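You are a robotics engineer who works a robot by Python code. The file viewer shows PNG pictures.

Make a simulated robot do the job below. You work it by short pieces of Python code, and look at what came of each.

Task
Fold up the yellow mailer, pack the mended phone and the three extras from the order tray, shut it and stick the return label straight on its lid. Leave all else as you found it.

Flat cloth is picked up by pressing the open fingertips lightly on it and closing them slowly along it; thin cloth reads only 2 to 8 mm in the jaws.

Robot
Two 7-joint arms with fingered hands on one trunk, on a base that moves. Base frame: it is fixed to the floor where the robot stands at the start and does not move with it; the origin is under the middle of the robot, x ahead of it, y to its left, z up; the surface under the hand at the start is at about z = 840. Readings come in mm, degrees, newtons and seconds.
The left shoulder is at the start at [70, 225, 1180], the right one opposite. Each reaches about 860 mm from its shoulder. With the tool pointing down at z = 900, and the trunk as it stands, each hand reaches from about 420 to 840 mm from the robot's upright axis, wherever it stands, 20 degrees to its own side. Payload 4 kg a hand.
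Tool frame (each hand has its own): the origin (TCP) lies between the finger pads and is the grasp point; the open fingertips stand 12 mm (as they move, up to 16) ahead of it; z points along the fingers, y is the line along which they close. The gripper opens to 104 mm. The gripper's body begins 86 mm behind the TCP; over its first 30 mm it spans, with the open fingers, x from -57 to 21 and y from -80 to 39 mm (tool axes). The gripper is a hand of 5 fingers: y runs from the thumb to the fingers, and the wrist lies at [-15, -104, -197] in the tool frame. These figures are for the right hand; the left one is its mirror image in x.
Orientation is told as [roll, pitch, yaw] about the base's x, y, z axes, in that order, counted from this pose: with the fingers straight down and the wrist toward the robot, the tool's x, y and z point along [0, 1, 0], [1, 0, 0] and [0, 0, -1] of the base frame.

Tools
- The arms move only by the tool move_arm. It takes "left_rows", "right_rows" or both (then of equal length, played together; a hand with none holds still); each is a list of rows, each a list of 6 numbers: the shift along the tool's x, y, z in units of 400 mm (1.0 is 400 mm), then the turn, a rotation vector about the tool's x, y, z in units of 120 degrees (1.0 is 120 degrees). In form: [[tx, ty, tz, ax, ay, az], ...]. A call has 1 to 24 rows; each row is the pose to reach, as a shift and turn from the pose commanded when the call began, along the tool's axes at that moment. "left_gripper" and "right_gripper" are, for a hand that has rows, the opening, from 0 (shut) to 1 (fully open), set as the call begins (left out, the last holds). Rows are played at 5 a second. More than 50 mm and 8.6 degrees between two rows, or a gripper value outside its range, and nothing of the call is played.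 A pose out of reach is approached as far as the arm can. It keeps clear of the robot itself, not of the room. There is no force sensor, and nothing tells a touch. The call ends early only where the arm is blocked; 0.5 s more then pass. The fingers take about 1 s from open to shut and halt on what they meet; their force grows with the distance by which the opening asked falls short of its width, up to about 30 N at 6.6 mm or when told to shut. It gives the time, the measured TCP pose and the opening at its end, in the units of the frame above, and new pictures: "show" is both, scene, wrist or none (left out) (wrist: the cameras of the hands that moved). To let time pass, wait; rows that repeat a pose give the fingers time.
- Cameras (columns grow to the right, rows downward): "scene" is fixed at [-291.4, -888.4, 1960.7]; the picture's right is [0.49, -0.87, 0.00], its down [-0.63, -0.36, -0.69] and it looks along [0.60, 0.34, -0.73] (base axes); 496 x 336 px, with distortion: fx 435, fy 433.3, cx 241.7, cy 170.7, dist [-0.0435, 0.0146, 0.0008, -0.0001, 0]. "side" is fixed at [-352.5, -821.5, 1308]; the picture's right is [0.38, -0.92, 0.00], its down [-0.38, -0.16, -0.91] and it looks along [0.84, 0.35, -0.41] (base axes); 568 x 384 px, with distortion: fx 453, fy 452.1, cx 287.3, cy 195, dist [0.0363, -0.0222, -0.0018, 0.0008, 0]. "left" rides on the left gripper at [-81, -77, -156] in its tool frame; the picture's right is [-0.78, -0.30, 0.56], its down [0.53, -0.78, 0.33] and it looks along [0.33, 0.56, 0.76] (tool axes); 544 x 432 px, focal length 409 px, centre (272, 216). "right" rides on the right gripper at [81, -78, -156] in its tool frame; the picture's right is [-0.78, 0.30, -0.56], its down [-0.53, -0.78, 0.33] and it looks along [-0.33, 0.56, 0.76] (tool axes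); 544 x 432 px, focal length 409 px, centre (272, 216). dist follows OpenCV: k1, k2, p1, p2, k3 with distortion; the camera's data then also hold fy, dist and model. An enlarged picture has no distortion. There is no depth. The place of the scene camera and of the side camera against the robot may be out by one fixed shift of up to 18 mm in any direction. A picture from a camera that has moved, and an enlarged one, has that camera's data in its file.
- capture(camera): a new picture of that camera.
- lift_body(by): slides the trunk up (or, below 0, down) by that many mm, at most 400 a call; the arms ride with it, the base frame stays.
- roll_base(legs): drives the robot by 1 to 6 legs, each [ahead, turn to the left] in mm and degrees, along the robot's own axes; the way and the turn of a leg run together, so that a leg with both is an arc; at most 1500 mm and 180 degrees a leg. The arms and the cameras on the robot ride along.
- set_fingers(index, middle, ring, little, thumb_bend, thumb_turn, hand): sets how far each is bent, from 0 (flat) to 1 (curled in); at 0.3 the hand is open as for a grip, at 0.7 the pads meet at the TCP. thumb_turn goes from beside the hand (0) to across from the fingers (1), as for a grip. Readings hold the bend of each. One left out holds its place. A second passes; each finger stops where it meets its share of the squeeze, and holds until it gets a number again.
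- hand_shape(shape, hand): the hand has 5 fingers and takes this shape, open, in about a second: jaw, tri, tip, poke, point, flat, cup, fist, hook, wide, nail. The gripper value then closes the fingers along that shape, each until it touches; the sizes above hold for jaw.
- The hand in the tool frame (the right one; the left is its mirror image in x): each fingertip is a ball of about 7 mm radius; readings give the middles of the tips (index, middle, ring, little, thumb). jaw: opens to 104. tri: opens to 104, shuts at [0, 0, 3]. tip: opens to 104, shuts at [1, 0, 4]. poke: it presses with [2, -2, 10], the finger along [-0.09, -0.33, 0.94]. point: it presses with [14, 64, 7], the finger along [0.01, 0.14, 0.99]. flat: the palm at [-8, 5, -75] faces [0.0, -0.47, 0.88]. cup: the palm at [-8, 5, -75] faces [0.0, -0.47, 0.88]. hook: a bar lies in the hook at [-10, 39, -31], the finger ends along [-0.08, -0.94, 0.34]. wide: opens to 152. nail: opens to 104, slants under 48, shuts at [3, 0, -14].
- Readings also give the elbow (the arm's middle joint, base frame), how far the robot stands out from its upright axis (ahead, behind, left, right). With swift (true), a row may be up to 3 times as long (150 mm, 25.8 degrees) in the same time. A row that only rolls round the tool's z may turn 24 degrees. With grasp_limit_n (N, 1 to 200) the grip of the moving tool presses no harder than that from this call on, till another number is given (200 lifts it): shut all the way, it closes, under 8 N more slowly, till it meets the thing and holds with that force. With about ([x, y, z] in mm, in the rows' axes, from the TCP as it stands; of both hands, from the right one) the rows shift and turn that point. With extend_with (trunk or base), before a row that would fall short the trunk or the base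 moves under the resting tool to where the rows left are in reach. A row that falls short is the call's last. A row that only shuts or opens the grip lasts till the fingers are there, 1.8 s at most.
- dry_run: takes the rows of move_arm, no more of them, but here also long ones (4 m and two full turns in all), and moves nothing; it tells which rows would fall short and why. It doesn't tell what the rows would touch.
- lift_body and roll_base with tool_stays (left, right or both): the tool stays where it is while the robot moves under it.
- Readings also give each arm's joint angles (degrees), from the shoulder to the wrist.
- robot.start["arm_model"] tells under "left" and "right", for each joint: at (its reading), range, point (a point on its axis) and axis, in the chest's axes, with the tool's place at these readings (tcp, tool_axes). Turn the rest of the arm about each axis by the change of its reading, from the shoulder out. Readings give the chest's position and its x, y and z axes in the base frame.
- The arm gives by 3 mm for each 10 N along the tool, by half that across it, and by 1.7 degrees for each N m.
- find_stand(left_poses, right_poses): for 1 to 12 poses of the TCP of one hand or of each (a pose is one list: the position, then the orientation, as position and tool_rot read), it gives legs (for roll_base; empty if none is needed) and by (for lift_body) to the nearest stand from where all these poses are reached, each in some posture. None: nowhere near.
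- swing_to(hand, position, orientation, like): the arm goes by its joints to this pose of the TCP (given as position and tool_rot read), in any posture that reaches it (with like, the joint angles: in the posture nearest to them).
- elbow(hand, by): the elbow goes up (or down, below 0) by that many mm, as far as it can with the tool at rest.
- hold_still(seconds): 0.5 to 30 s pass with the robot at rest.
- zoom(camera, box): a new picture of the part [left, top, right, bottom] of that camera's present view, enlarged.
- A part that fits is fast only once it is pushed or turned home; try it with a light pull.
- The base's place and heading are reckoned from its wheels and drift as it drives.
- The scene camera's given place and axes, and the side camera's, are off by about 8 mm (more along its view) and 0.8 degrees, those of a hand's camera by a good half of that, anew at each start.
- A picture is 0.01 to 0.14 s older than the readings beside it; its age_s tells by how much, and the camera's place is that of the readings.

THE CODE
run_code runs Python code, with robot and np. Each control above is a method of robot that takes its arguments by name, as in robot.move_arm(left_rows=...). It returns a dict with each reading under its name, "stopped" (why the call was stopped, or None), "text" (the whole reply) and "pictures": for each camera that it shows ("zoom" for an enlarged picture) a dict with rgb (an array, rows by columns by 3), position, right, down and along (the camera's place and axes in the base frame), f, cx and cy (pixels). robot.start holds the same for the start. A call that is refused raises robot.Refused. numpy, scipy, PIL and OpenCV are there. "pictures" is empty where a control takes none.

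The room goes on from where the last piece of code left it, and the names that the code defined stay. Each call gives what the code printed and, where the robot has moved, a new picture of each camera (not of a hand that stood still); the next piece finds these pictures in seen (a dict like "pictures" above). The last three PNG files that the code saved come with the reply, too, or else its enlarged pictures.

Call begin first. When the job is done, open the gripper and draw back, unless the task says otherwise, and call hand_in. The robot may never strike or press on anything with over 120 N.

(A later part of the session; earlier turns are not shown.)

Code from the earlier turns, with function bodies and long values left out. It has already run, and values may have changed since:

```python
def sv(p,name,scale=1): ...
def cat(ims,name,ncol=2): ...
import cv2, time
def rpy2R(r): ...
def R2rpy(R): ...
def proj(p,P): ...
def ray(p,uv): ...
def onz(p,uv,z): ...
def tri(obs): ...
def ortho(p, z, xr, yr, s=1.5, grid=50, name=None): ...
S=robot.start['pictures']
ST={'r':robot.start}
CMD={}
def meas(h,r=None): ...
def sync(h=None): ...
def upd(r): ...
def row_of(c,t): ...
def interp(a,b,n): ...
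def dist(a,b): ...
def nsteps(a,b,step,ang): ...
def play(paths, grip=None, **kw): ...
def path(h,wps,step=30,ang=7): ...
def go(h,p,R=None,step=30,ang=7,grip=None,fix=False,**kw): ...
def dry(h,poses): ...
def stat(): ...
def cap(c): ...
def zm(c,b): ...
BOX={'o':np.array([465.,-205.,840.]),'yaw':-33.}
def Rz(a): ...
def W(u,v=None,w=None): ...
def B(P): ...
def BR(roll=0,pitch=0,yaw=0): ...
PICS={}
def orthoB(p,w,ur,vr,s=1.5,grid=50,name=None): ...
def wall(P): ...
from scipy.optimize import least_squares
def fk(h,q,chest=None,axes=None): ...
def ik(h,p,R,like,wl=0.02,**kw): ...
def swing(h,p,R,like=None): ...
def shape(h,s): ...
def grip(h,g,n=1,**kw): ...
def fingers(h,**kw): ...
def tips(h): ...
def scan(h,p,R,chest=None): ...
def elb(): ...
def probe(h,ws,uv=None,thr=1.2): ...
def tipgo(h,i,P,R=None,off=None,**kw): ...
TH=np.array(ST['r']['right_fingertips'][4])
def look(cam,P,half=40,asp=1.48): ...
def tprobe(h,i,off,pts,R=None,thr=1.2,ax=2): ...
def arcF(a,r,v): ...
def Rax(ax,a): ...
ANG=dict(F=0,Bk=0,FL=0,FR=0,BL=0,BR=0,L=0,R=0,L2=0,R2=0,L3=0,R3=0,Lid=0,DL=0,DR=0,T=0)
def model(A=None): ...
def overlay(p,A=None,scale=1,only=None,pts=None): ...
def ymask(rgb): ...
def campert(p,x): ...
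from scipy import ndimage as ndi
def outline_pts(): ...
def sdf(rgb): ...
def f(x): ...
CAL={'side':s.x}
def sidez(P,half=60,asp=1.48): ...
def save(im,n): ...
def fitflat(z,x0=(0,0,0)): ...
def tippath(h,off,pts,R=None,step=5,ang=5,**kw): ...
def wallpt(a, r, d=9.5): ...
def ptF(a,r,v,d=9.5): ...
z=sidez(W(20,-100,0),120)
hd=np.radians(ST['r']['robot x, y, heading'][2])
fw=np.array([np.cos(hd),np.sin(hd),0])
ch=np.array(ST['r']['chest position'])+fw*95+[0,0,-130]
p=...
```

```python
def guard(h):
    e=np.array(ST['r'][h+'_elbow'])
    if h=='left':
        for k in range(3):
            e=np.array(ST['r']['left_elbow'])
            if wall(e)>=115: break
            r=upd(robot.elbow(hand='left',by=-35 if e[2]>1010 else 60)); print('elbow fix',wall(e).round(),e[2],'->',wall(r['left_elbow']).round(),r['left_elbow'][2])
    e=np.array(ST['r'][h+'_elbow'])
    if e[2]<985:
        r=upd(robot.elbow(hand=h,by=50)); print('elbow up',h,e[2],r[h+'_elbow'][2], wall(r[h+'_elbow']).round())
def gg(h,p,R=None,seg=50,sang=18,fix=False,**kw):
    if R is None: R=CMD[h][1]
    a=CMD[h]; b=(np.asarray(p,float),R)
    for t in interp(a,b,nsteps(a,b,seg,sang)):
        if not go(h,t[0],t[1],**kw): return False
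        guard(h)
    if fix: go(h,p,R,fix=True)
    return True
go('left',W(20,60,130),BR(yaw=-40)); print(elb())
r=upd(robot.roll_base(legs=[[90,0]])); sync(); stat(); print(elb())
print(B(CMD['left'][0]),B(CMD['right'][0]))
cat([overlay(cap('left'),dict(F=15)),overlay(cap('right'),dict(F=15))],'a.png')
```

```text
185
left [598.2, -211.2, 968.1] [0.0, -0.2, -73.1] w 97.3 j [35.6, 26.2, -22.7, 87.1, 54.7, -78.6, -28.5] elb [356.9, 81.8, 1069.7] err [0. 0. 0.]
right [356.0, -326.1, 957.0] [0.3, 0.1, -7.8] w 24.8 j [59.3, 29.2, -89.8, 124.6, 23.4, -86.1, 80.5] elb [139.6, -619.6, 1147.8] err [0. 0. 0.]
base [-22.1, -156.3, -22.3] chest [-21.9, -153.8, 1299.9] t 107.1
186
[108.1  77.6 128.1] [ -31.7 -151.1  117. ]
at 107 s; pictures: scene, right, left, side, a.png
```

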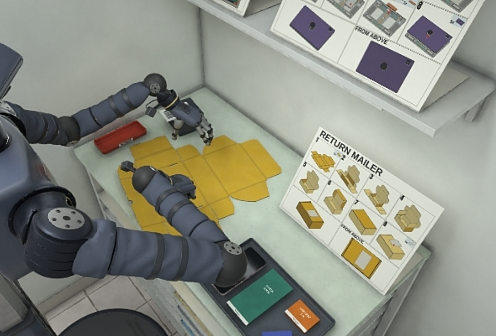

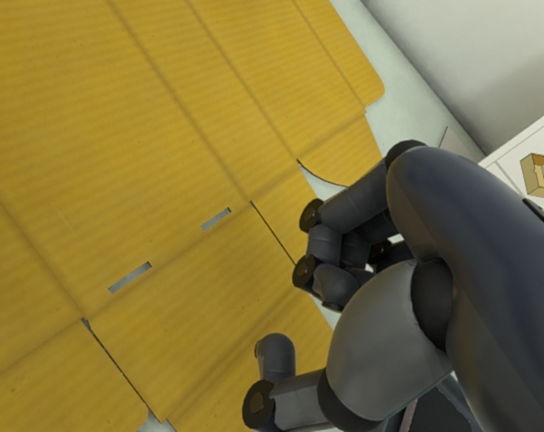

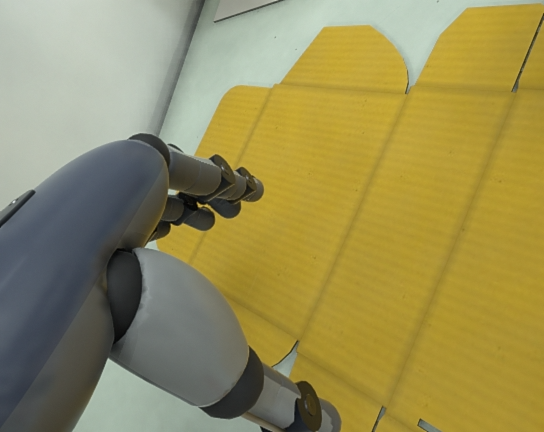

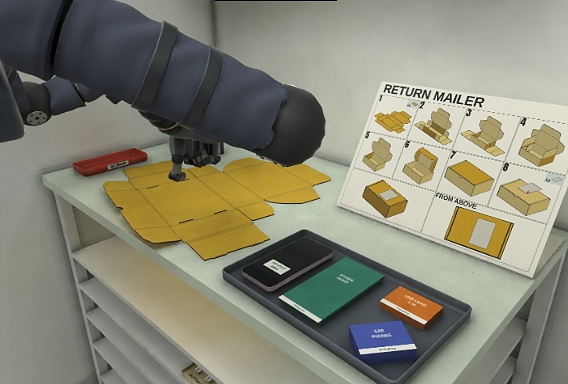

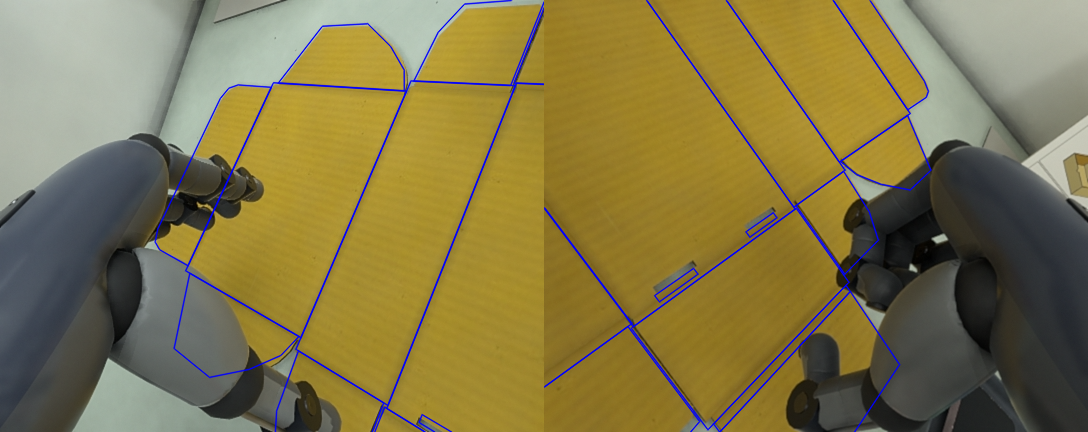

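```python
z=sidez(W(100,-50,0),150)
x,e=fitflat(z,(0,2,0)); print(x,e)
BOX['o']=W(x[0],x[1],0); BOX['yaw']+=x[2]
Rr=BR(yaw=70)
gg('right',W(100,-170,100),BR(yaw=50))
gg('right',W(232,-200,40)-Rr@TH,Rr,fix=True)
gg('left',W(-40,0,90),BR(yaw=-85))
gg('left',W(-140,-20,50),BR(yaw=-90),fix=True)
stat(); print(elb(),B(tips('left')))
```

```text
[ 3.7  3.1 -0.5] 0.5570982265122686
left [343.4, -156.4, 889.5] [0.0, -0.1, -123.5] w 97.3 j [8.9, 38.5, -29.6, 116.6, 70.8, -82.8, -60.4] elb [255.9, 190.5, 1042.2] err [ 0.9 -1.  -0.5]
right [577.4, -494.3, 864.2] [0.0, 0.2, 36.6] w 24.8 j [64.5, 13.7, -80.2, 36.5, 101.8, -44.8, -51.7] elb [207.6, -555.5, 1164.4] err [-0.6 -0.5 -0.6]
base [-22.3, -156.3, -22.3] chest [-21.3, -154.3, 1300.9] t 124.7
120 [[-144.9  -79.5   46.5]
 [-127.1  -79.2   45.6]
 [-109.7  -80.5   49.1]
 [ -94.7  -77.5   69.4]
 [-139.8   38.5   49. ]]
at 125 s; pictures: scene, right, left, side, 159_zoom.png
```

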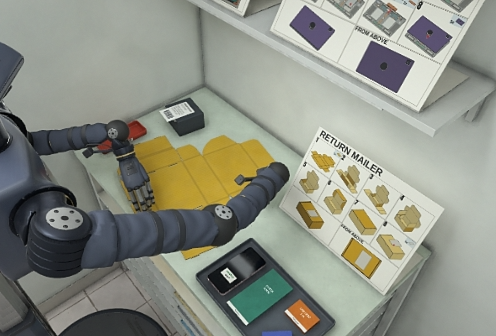

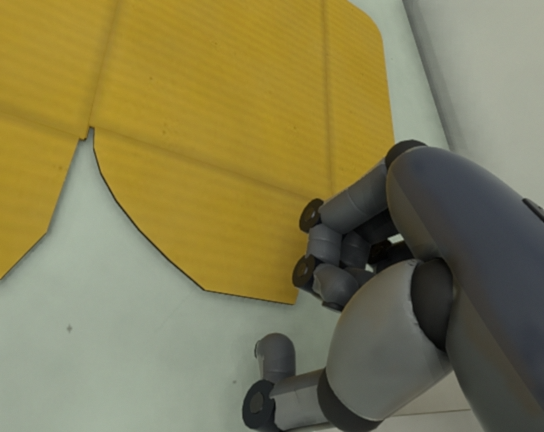

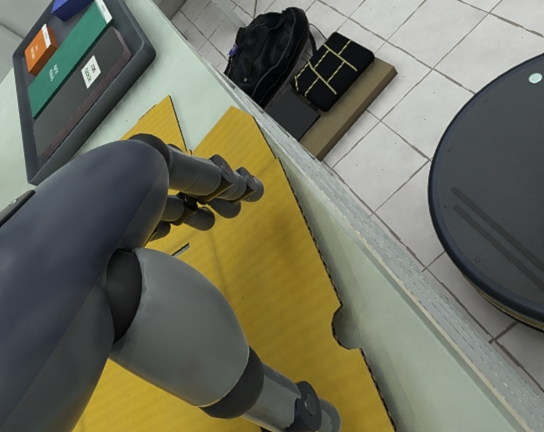

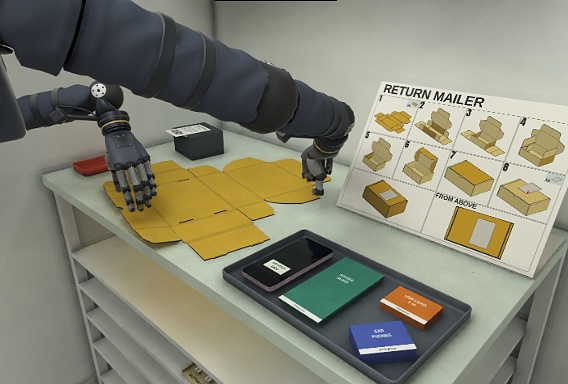

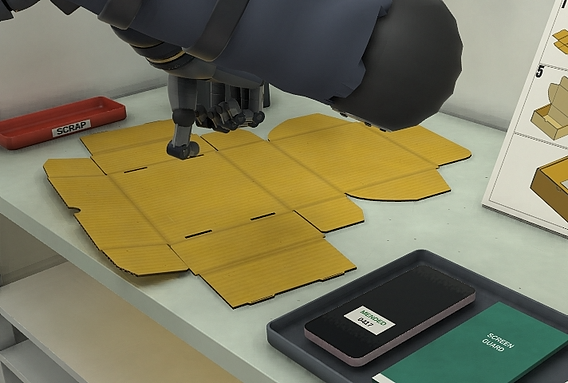

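```python
tipgo('right',4,W(232,-205,14),Rr,off=TH,step=10)
go('left',W(-140,-20,34),step=8); go('left',W(-140,-20,25),step=2)
print(B(tips('left'))[0],B(tips('right'))[4])
z=sidez(W(230,-150,20),50)
cat([overlay(z,dict(F=15)),overlay(cap('right'),dict(F=15))],'a.png')
```

```text
[-144.4  -78.6   21.8] [ 230.3 -206.5   14.8]
at 130 s; pictures: scene, right, left, side, a.png
```

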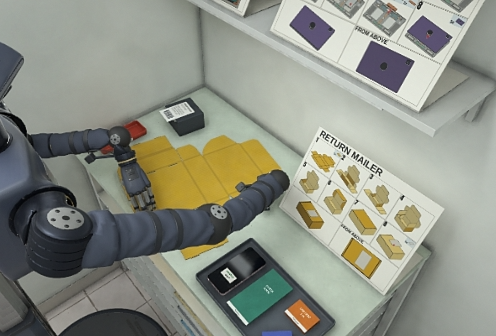

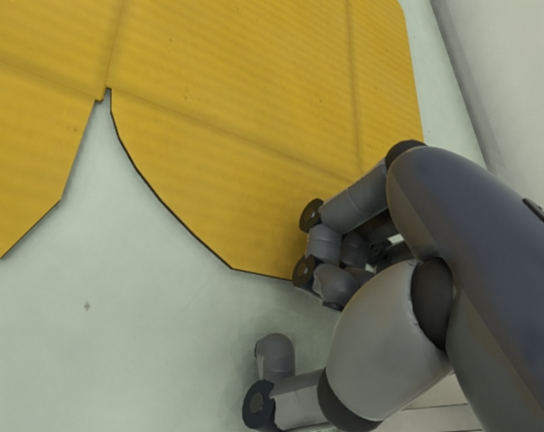

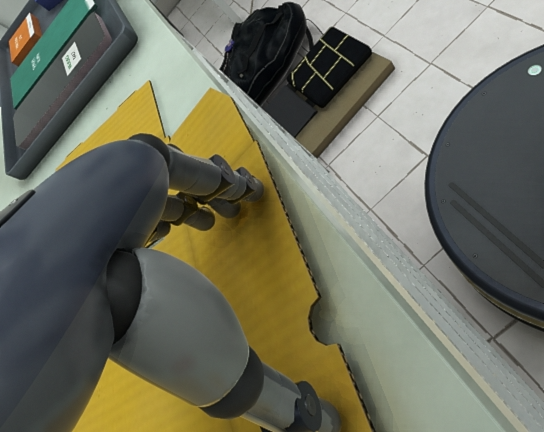

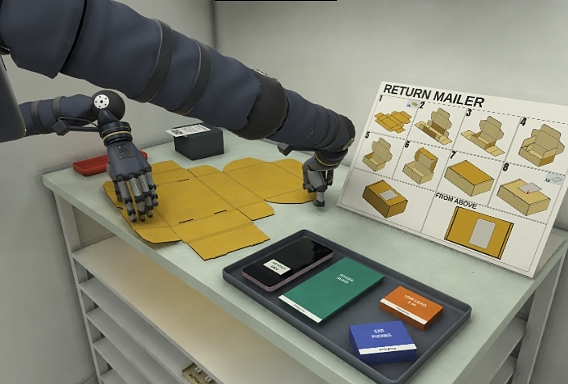

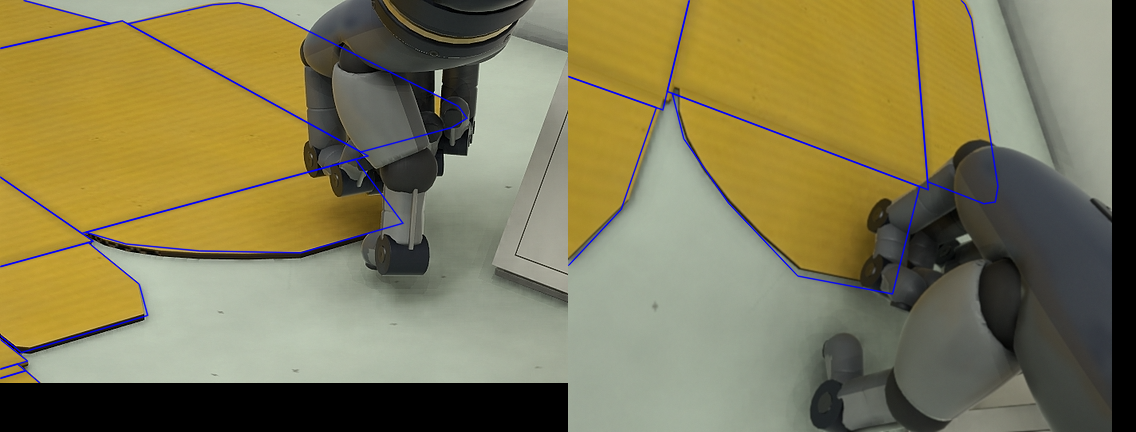

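```python
go('left',W(-140,-20,19),step=2)
print(B(tips('left'))[0],B(meas('left')[0]))
z=sidez(W(230,-150,20),50); z2=sidez(W(-100,-100,10),50)
cat([overlay(z,dict(F=15)),overlay(z2,dict(F=15))],'a.png')
```

```text
[-144.8  -78.6   17.1] [-138.6  -19.4   20. ]
at 134 s; pictures: scene, left, side, a.png
```

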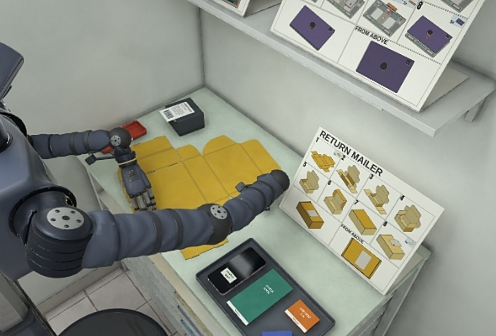

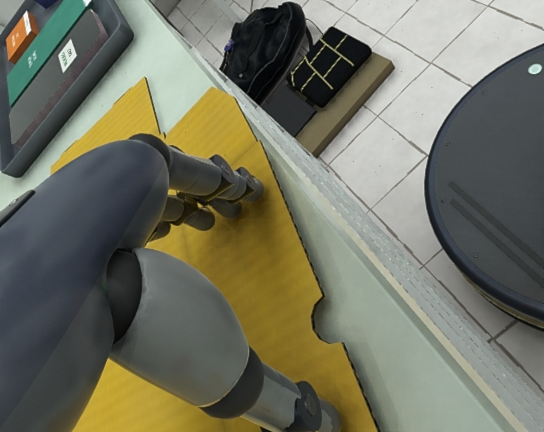

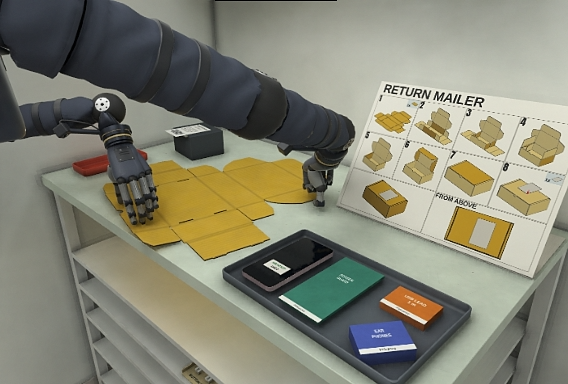

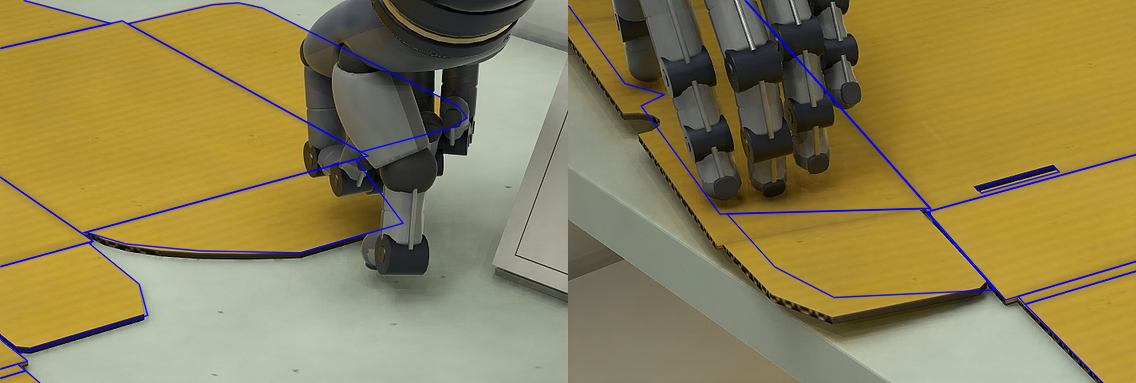

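```python
go('left',W(-140,-20,60),step=5)
z2=sidez(W(-100,-100,10),50)
cat([overlay(z2,dict(F=15),only=['F','FR']),overlay(z2,dict(F=8),only=['F','FR'])],'a.png')
```

```text
at 138 s; pictures: scene, left, side, a.png
```

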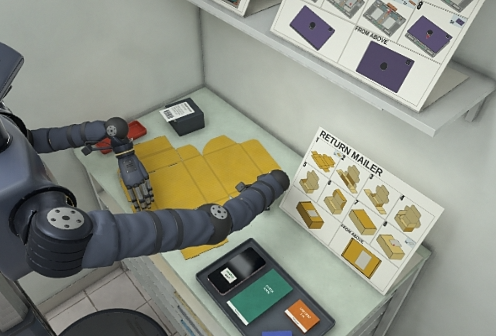

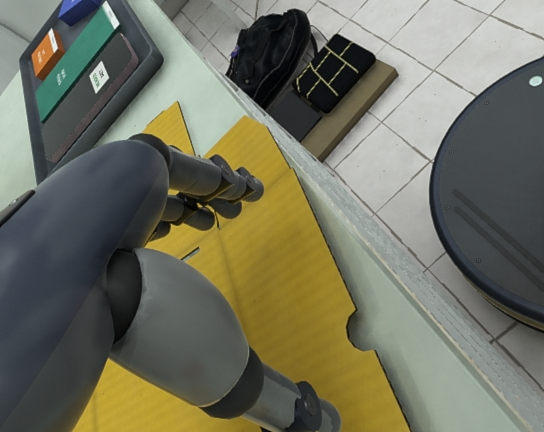

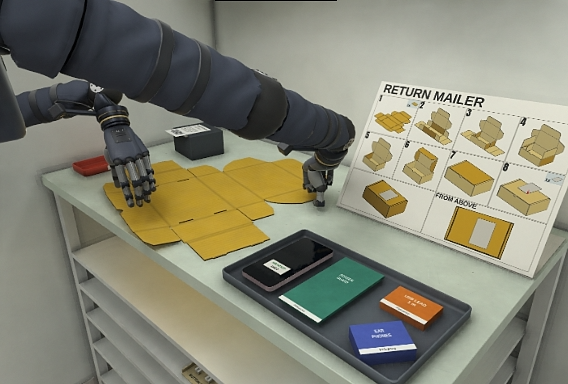

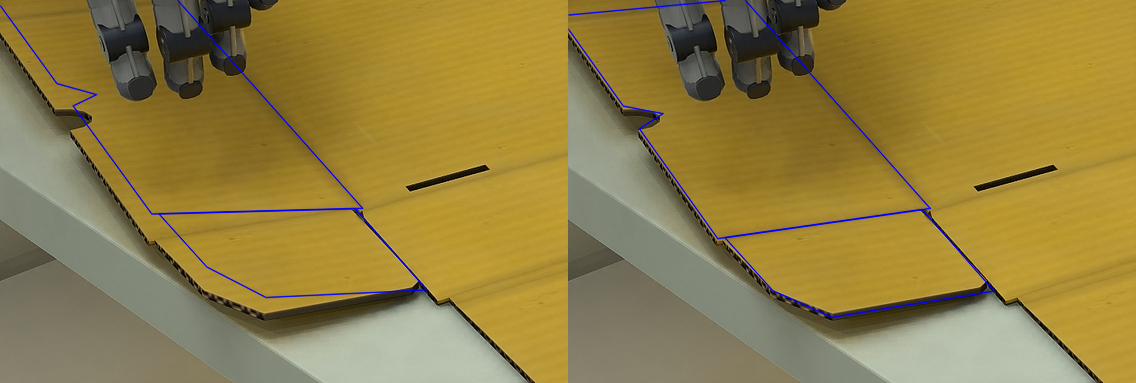

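```python
tipgo('right',4,W(232,-205,90),Rr,off=TH)
gg('left',W(-45,60,50),BR(yaw=-90),fix=True)
shape('left','jaw'); grip('left',1.0)
go('left',W(-45,60,18),step=10); go('left',W(-45,60,6),step=3)
print(elb(),B(meas('left')[0]),B(tips('left')))
Rr=BR(yaw=25)
gg('right',W(60,-200,110),BR(yaw=45))
gg('right',W(-175,-105,70)-Rr@TH,Rr)
gg('right',W(-175,-105,2)-Rr@TH,Rr,fix=True)
stat()
cat([sidez(W(-140,-100,20),50)['rgb'],overlay(cap('right'),dict(F=7.5))],'a.png')
```

```text
141 [-41.6  58.3  12.5] [[-48.2  -0.9  10.3]
 [-30.4  -0.7   9.5]
 [-13.   -2.1  13.1]
 [  1.9   1.1  33.5]
 [-42.3 117.1  11.2]]
left [467.6, -145.0, 852.5] [0.5, -1.1, -123.8] w 99.1 j [22.2, 34.4, -29.1, 87.5, 77.4, -85.1, -80.4] elb [307.7, 145.4, 1050.5] err [ 1.7 -3.5  6.5]
right [297.9, -211.9, 826.2] [-0.2, 0.1, -8.3] w 24.8 j [43.7, 11.5, -104.9, 109.2, 2.3, -88.1, 93.8] elb [144.6, -516.3, 1060.9] err [ 1.   0.5 -0.6]
base [-22.2, -156.3, -22.3] chest [-21.9, -153.3, 1299.9] t 160.2
at 160 s; pictures: scene, right, left, side, a.png
```

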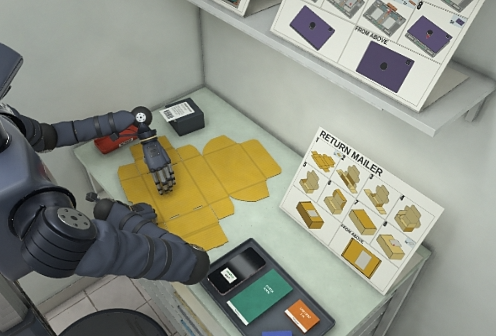

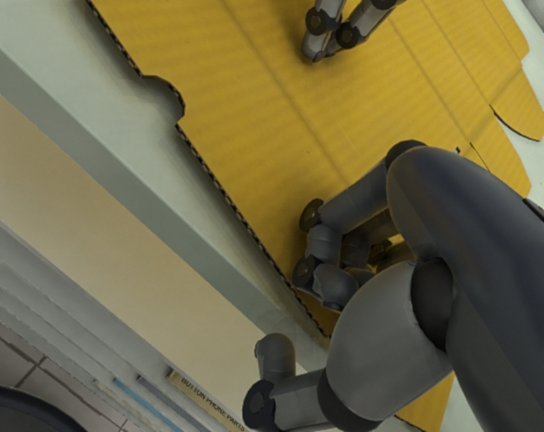

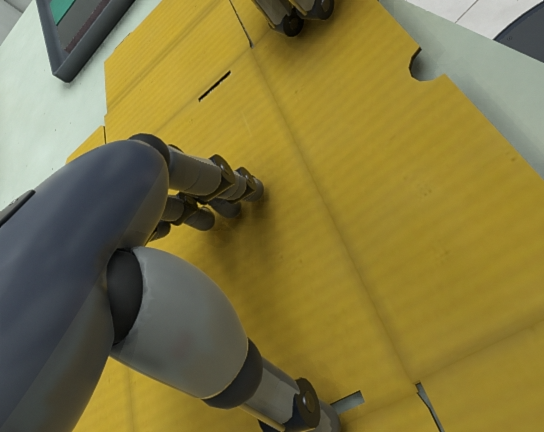

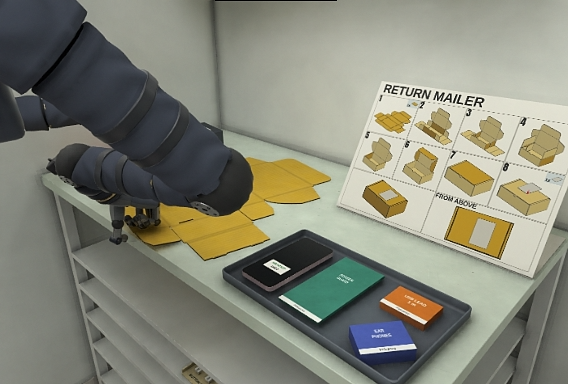

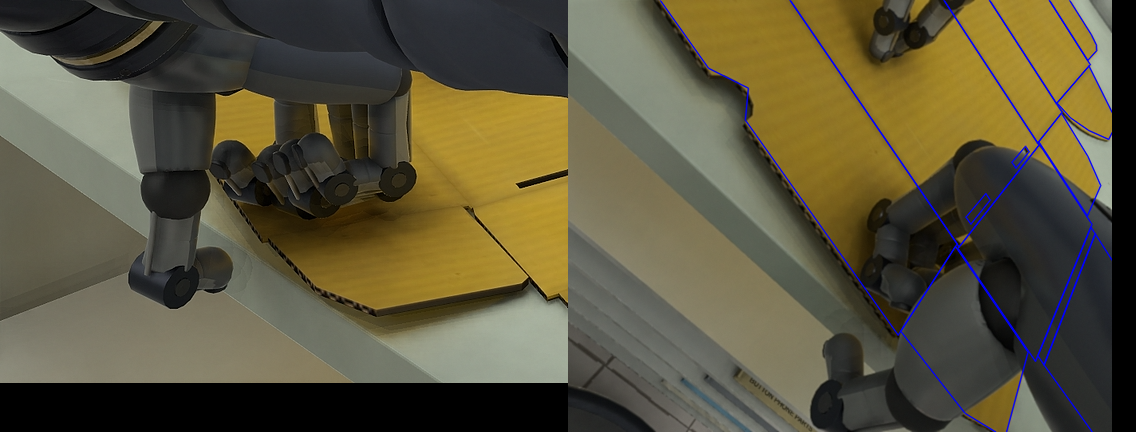

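```python
def defl():
    return [ (B(meas(h)[0])-B(CMD[h][0])).round(1) for h in ['left','right']]
tippath('right',TH,[(-170,-146,0),(-158,-146,1),(-155.5,-146,4.5),(-152,-146,8),(-147,-145,12),(-143,-135,15),(-143,-100,17)],step=3)
print(B(tips('right'))[4],defl())
for a in [30,40,50,60,70,80,90]:
    tippath('right',TH,[ptF(a,67,-95)],step=4); print(a,B(tips('right'))[4],defl())
    if a==50: i1=overlay(cap('right'),dict(F=50))
cat([i1,overlay(cap('right'),dict(F=88)),overlay(sidez(W(-80,-80,30),80),dict(F=88))],'a.png')
```

```text
[-143.9 -101.3   15.8] [array([1.7, 0. , 7.9]), array([ 0.2, -1.2,  0.2])]
30 [-141.7  -95.3   25.3] [array([1.8, 0. , 7.9]), array([-1.3, -0.1, -0.5])]
40 [-136.6  -94.6   35.5] [array([ 1. , -0.4,  6.7]), array([-1.6,  0.5, -0.8])]
50 [-127.9  -96.1   46. ] [array([ 1.2, -0.5,  6.7]), array([ 0. , -0.9,  0.3])]
60 [-121.8  -93.    54.1] [array([ 1.4, -0.8,  6.6]), array([-1. ,  1.2, -1. ])]
70 [-112.5  -92.6   60.8] [array([ 2.7, -1.1,  7.2]), array([-1.7,  1.6, -0.7])]
80 [-101.1  -93.3   65.2] [array([ 2.6, -1.5,  7. ]), array([-1.1,  0.9, -0.9])]
90 [-89.9 -93.4  69.7] [array([ 2.6, -1.5,  7. ]), array([-1.4,  0.8,  0.9])]
at 177 s; pictures: scene, right, side, a.png
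```

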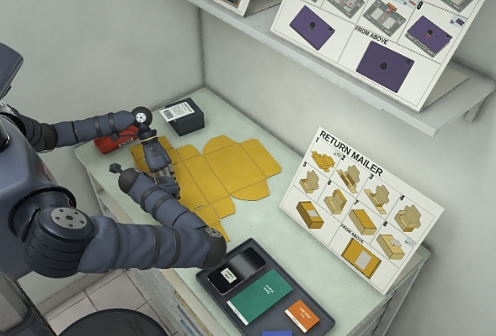

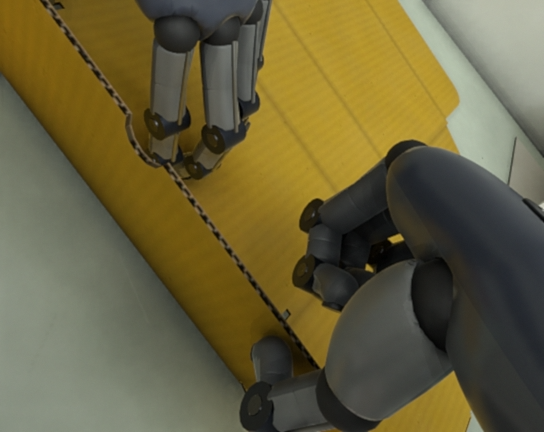

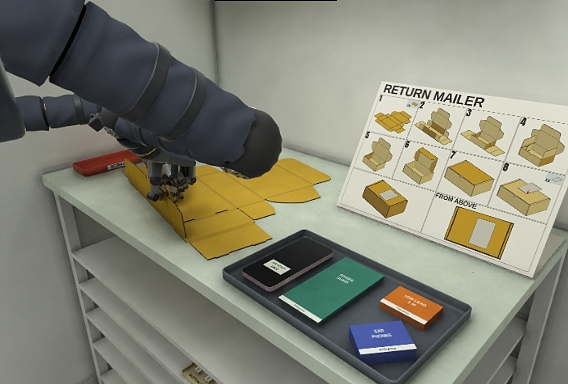

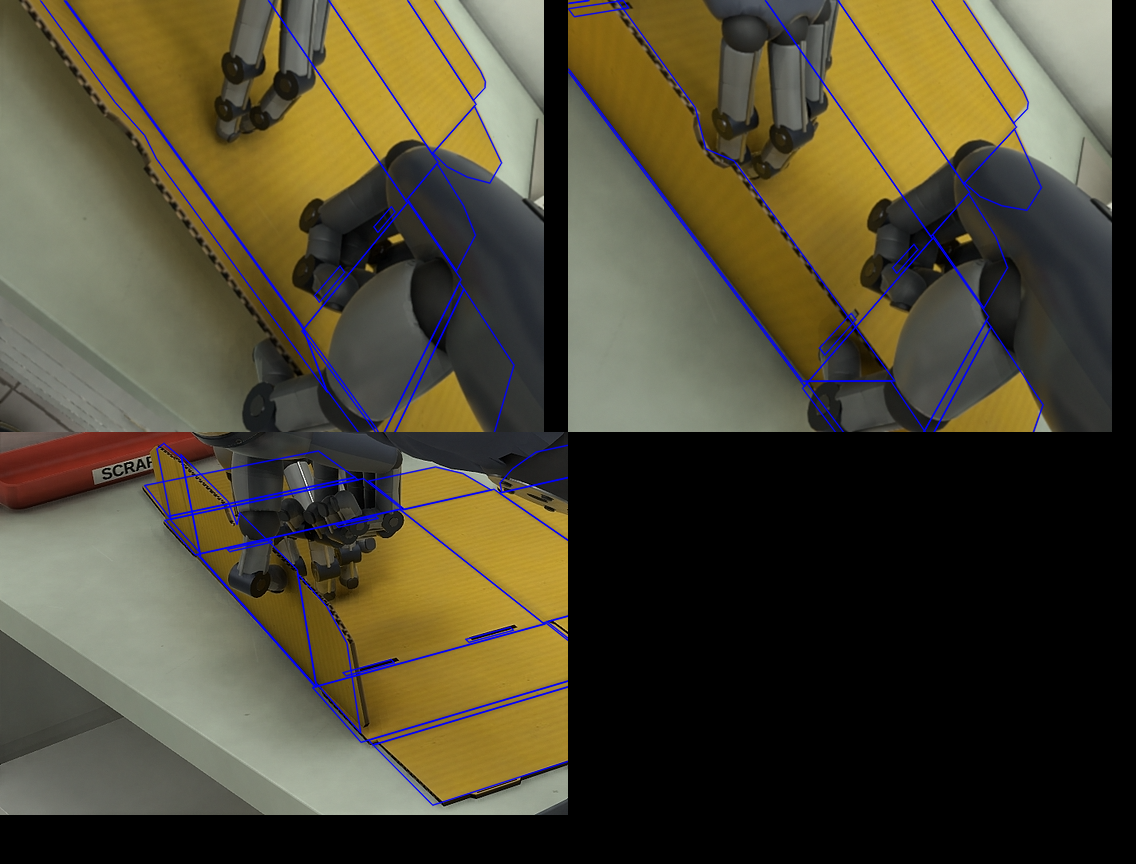

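```python
tippath('right',TH,[(-110,-95,66),(-150,-95,60)],step=6)
robot.hold_still(seconds=3)
p=cap('right'); z=sidez(W(-80,-80,30),80)
def multi(p,key,vals,only,A=None,scale=1):
    im=np.asarray(p['rgb']).astype(np.uint8).copy()
    if scale!=1: im=cv2.resize(im,None,fx=scale,fy=scale,interpolation=cv2.INTER_CUBIC)
    cols=[(255,0,0),(0,160,0),(0,0,255),(255,0,255),(0,200,200)]
    for v,c in zip(vals,cols):
        M=model({**(A or {}),key:v})
        for n in only:
            uv=proj(p,W(M[n]))*scale-0.5; cv2.polylines(im,[np.round(uv*16).astype(np.int32)],True,c,1,cv2.LINE_AA,4)
    return im
cat([multi(p,'F',[50,60,70,80],['F','FR']),multi(z,'F',[50,60,70,80],['F','FR'])],'a.png')
```

```text
at 186 s; pictures: scene, right, side, a.png
```

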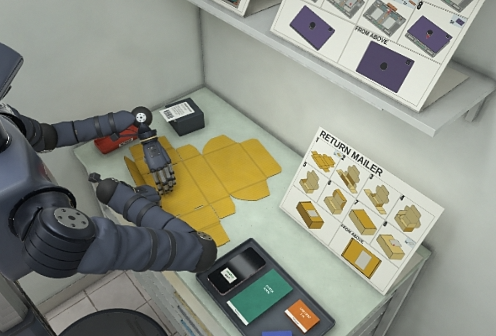

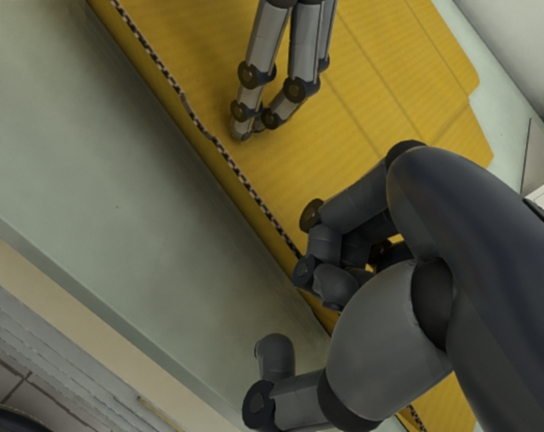

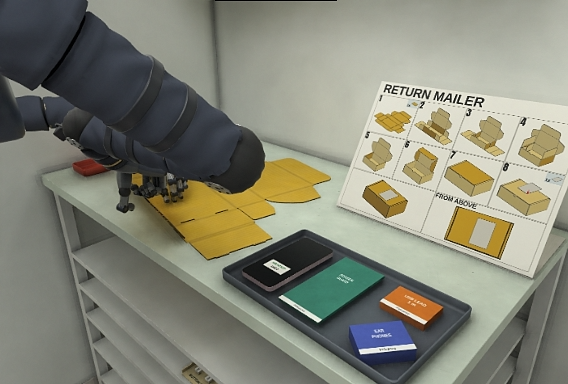

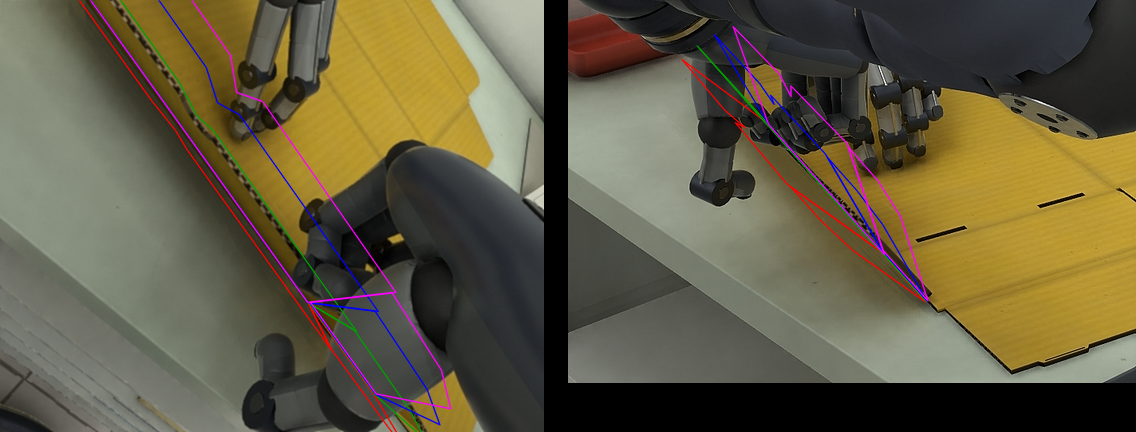

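```python
go('left',W(-45,60,24),step=5); go('left',W(20,60,24)); go('left',W(20,60,8),step=4)
tippath('right',TH,[ptF(50,66,-95)]+[ptF(a,66,-95) for a in range(60,131,10)],step=6)
print(B(tips('right'))[4],defl())
p1=cap('right'); z1=sidez(W(-60,-80,30),80)
robot.hold_still(seconds=2)
tippath('right',TH,[ptF(a,68,-95,d=11) for a in range(120,69,-10)]+[(-130,-95,66)],step=8)
robot.hold_still(seconds=1)
p=cap('right'); z=sidez(W(-80,-80,30),80)
cat([multi(p1,'F',[120,130],['F','FR']),multi(z1,'F',[120,130],['F','FR']),multi(p,'F',[80,90,100],['F','FR']),multi(z,'F',[80,90,100],['F','FR'])],'a.png')
```

```text
[-46.3 -92.7  58.7] [array([ 3.5, -2.5,  4.8]), array([-3.1,  0.5,  1.2])]
at 203 s; pictures: scene, right, left, side, a.png
```

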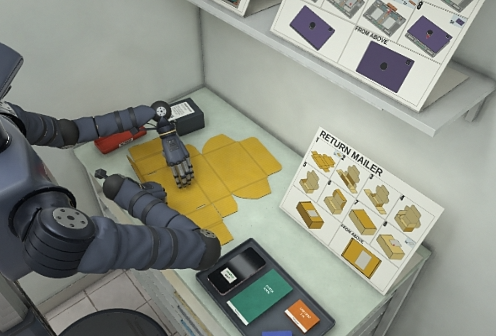

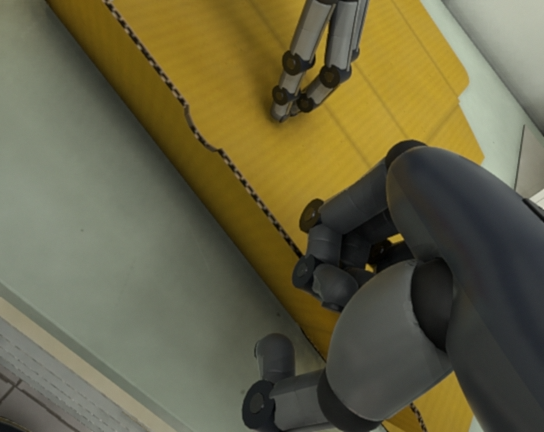

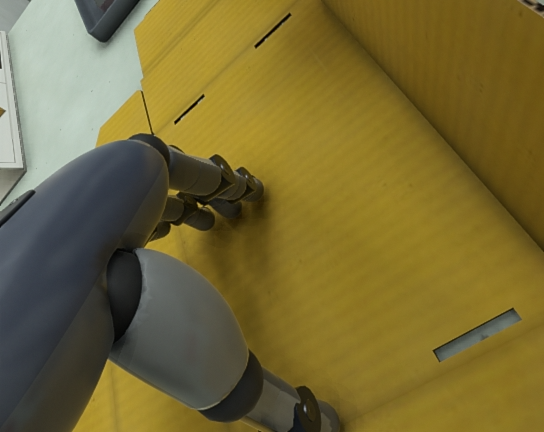

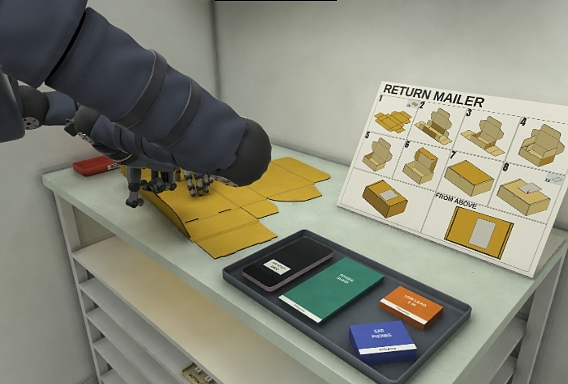

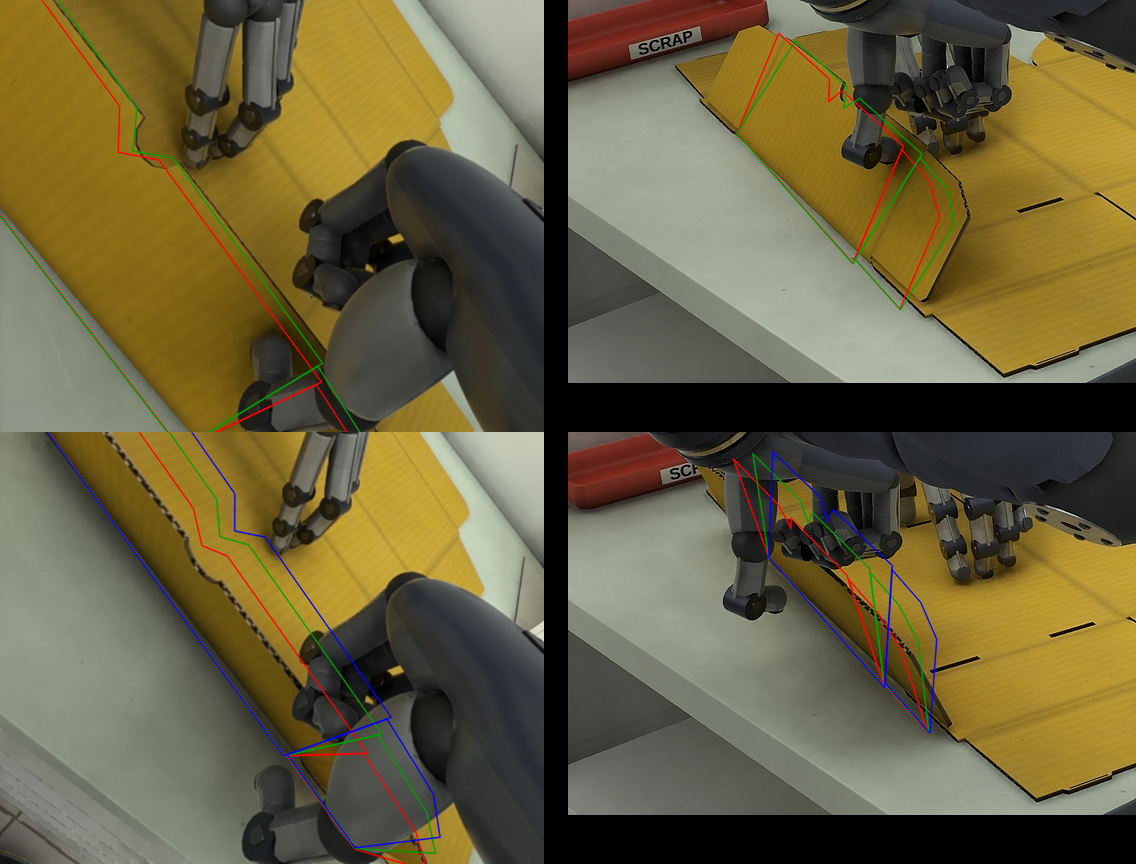

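```python
tippath('right',TH,[(-128,-95,130)],step=15)
gg('right',W(-80,-200,150),BR(yaw=25))
z=sidez(W(100,-50,0),150)
def fitpose(z,A,segs,x0=(0,0,0),free=(),show=None):
    D=sdf(z['rgb'])
    def pts(A):
        M=model(A); P=[]
        for n,ii in segs.items():
            for i in ii:
                a,b=M[n][i],M[n][(i+1)%len(M[n])]; k=max(2,int(np.linalg.norm(a-b)/8+0.01))
                for t in np.linspace(0.12,0.88,k): P.append(a+(b-a)*t)
        return np.array(P)
    def f(x):
        AA={**A,**{k:x[3+i] for i,k in enumerate(free)}}
        uv=proj(z,W(pts(AA)@Rz(x[2]).T+[x[0],x[1],0]))-0.5
        return ndi.map_coordinates(D,[uv[:,1],uv[:,0]],order=1,mode='nearest')
    x=np.array(list(x0)+[A[k] for k in free],float)
    for fs in [4,1.5,0.7]:
        s=least_squares(f,x,loss='cauchy',f_scale=fs); x=s.x
    return x,np.median(np.abs(s.fun))
def shiftbox(x): 
    BOX['o']=W(x[0],x[1],0); BOX['yaw']+=x[2]
x,e=fitpose(z,dict(F=70),{'T':[0,3,6],'BR':[1,2,3],'DL':[3,4],'DR':[3,4],'R3':[0,1,2]}); print(x,e); shiftbox(x)
save(multi(z,'F',[70,80,90],['F','FR','R3','DR','T','slotR1','slotR-1'],scale=2),'a.png')
```

```text
[ 5.5 -2.6  2.5] 0.3864040976701934
at 210 s; pictures: scene, right, side, a.png
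```

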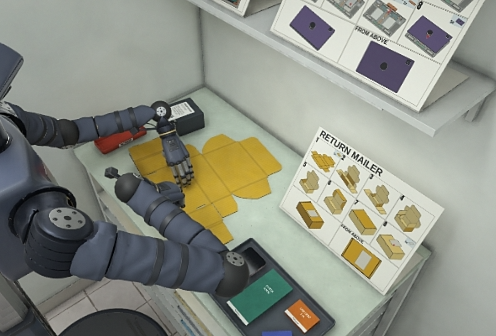

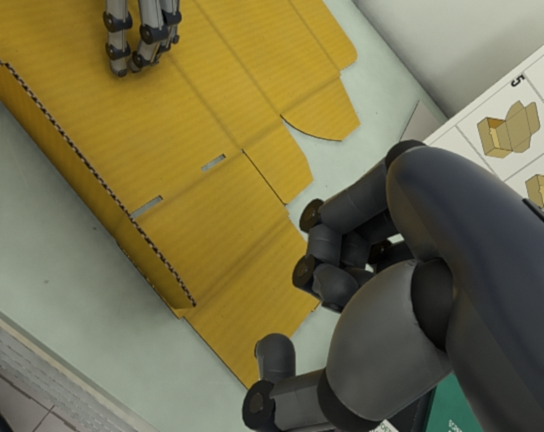

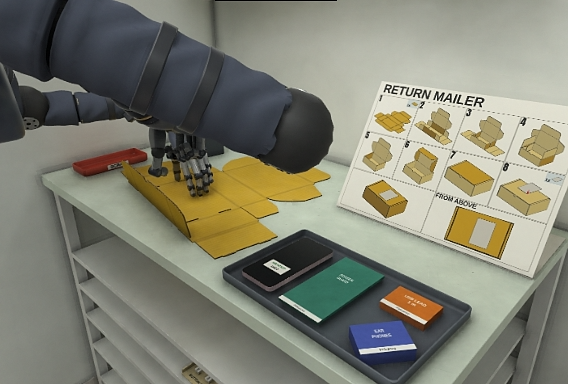

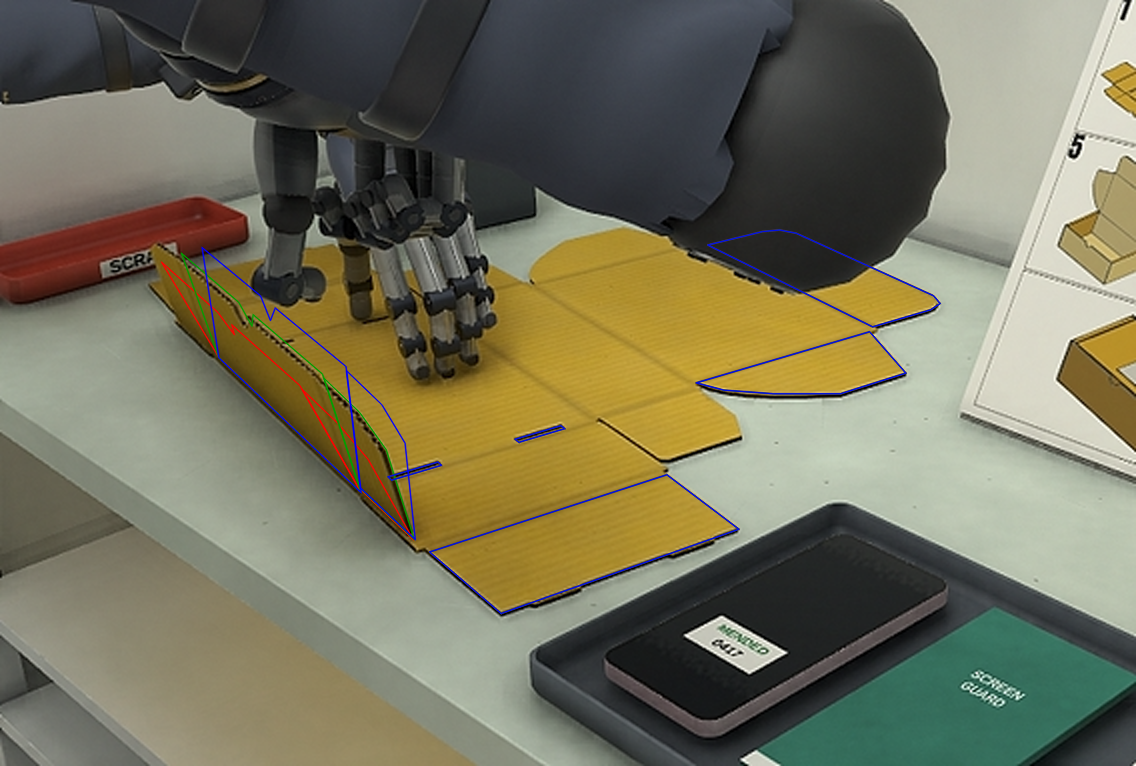

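```python
ANG['F']=80
def lift(h,dw,step=8):
    return go(h,CMD[h][0]+[0,0,dw],step=step)
lift('left',18); go('left',W(25,20,26),BR(yaw=-90)); go('left',W(25,20,6),step=4)
Rr=BR(yaw=25)
gg('right',W(-135,-75,125)-Rr@TH,Rr)
tippath('right',TH,[(-135,-75,85),(-135,-75,78),ptF(75,72,-75)]+[ptF(a,68,-75) for a in range(85,131,9)],step=6)
print(B(tips('right'))[4],defl())
z1=sidez(W(-60,-80,30),80)
q=B(tips('right'))[4]
tippath('right',TH,[(q[0]-8,-75,q[2]+12),(q[0]-22,-75,88),(q[0]-30,-75,130)],step=5)
gg('right',W(-80,-200,150),BR(yaw=25))
z=sidez(W(-60,-80,30),80)
cat([multi(z1,'F',[115,125,135],['F','FR']),multi(z,'F',[80,90,100],['F','FR'])],'a.png')
```

```text
[-44.  -73.9  59.4] [array([ 3.6, -0.7,  7.4]), array([-2.7,  0. ,  0.7])]
at 231 s; pictures: scene, right, left, side, a.png
```

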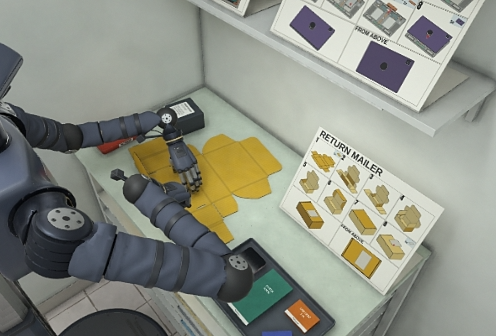

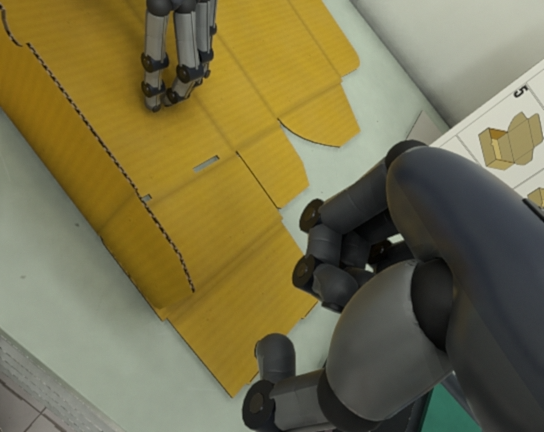

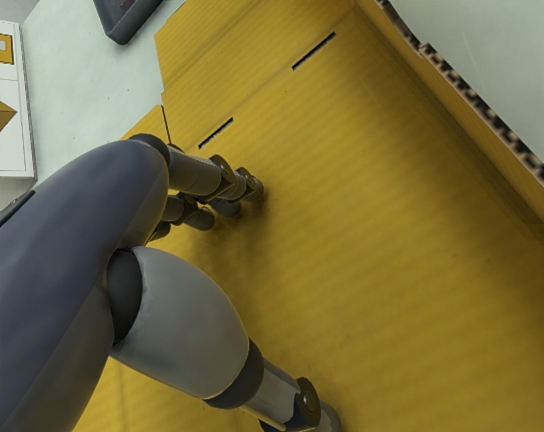

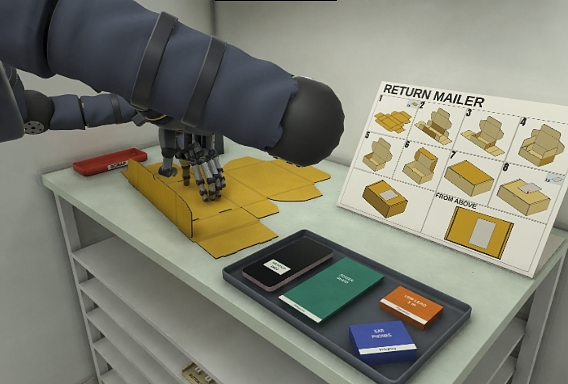

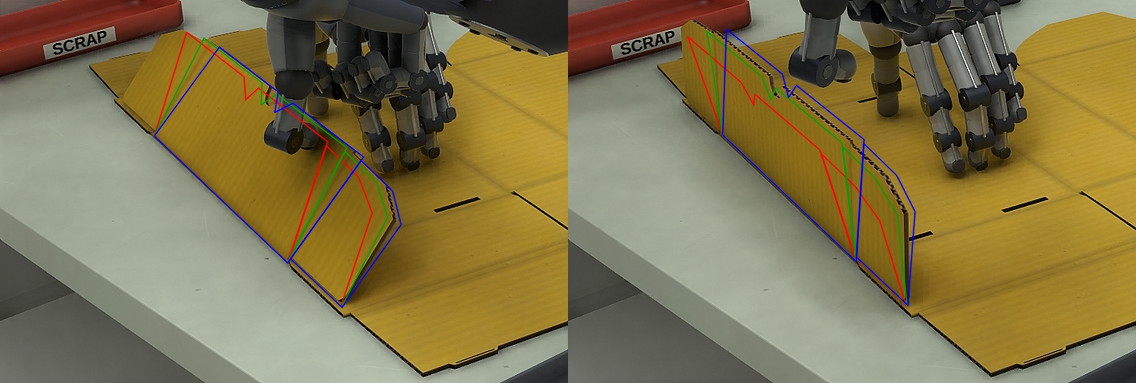

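```python
ANG['F']=94
z=sidez(W(100,-50,0),150)
SEGFAR={'T':[0,3,6],'BR':[1,2,3],'DL':[3,4],'DR':[3,4],'R3':[0,1,2]}
x,e=fitpose(z,{},SEGFAR); print(x,e); shiftbox(x); print(BOX)
def handmask(h):
    m=np.ones((432,544),np.uint8)
    poly=np.array([[0,200],[100,135],[165,125],[275,170],[275,215],[215,240],[260,320],[345,390],[345,432],[0,432]])
    if h=='right': poly=np.c_[544-poly[:,0],poly[:,1]]
    cv2.fillPoly(m,[poly.astype(np.int32)],0); return m
acc=None
for k in ['l0','r0','r2','r1','l1','LS']:
    p=dict(S['left'] if k=='LS' else PICS[k]); h='left' if k[0] in 'lL' else 'right'
    p['rgb']=np.asarray(p['rgb'])*handmask(h)[...,None]
    im=orthoB(p,0.5,(-260,520),(-720,420),1.0,0)
    m=ndi.binary_erosion(im.sum(-1)>0,iterations=3)
    if acc is None: acc=orthoB(campert(S['side'],CAL['side']),0.5,(-260,520),(-720,420),1.0,0)
    acc[m]=im[m]
for n,P in model().items():
    cv2.polylines(acc,[np.round(np.c_[420-P[:,1],520-P[:,0]]).astype(np.int32)],True,(255,0,0),1)
ov=acc.copy()
for u in range(-200,520,100): cv2.line(ov,(0,520-u),(1140,520-u),(0,0,255),1); cv2.putText(ov,str(u),(2,518-u),0,0.45,(255,0,0),1)
for v in range(-700,420,100): cv2.line(ov,(420-v,0),(420-v,780),(0,0,255),1); cv2.putText(ov,str(v),(422-v,14),0,0.45,(255,0,0),1)
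save(cv2.addWeighted(acc,0.4,ov,0.6,0),'a.png')
```

```text
[ 0.5 -0.7  0.3] 0.30875272798195397
{'o': array([ 473.3, -222.4,  840. ]), 'yaw': np.float64(-30.845762669057617)}
at 231 s; pictures: a.png
```

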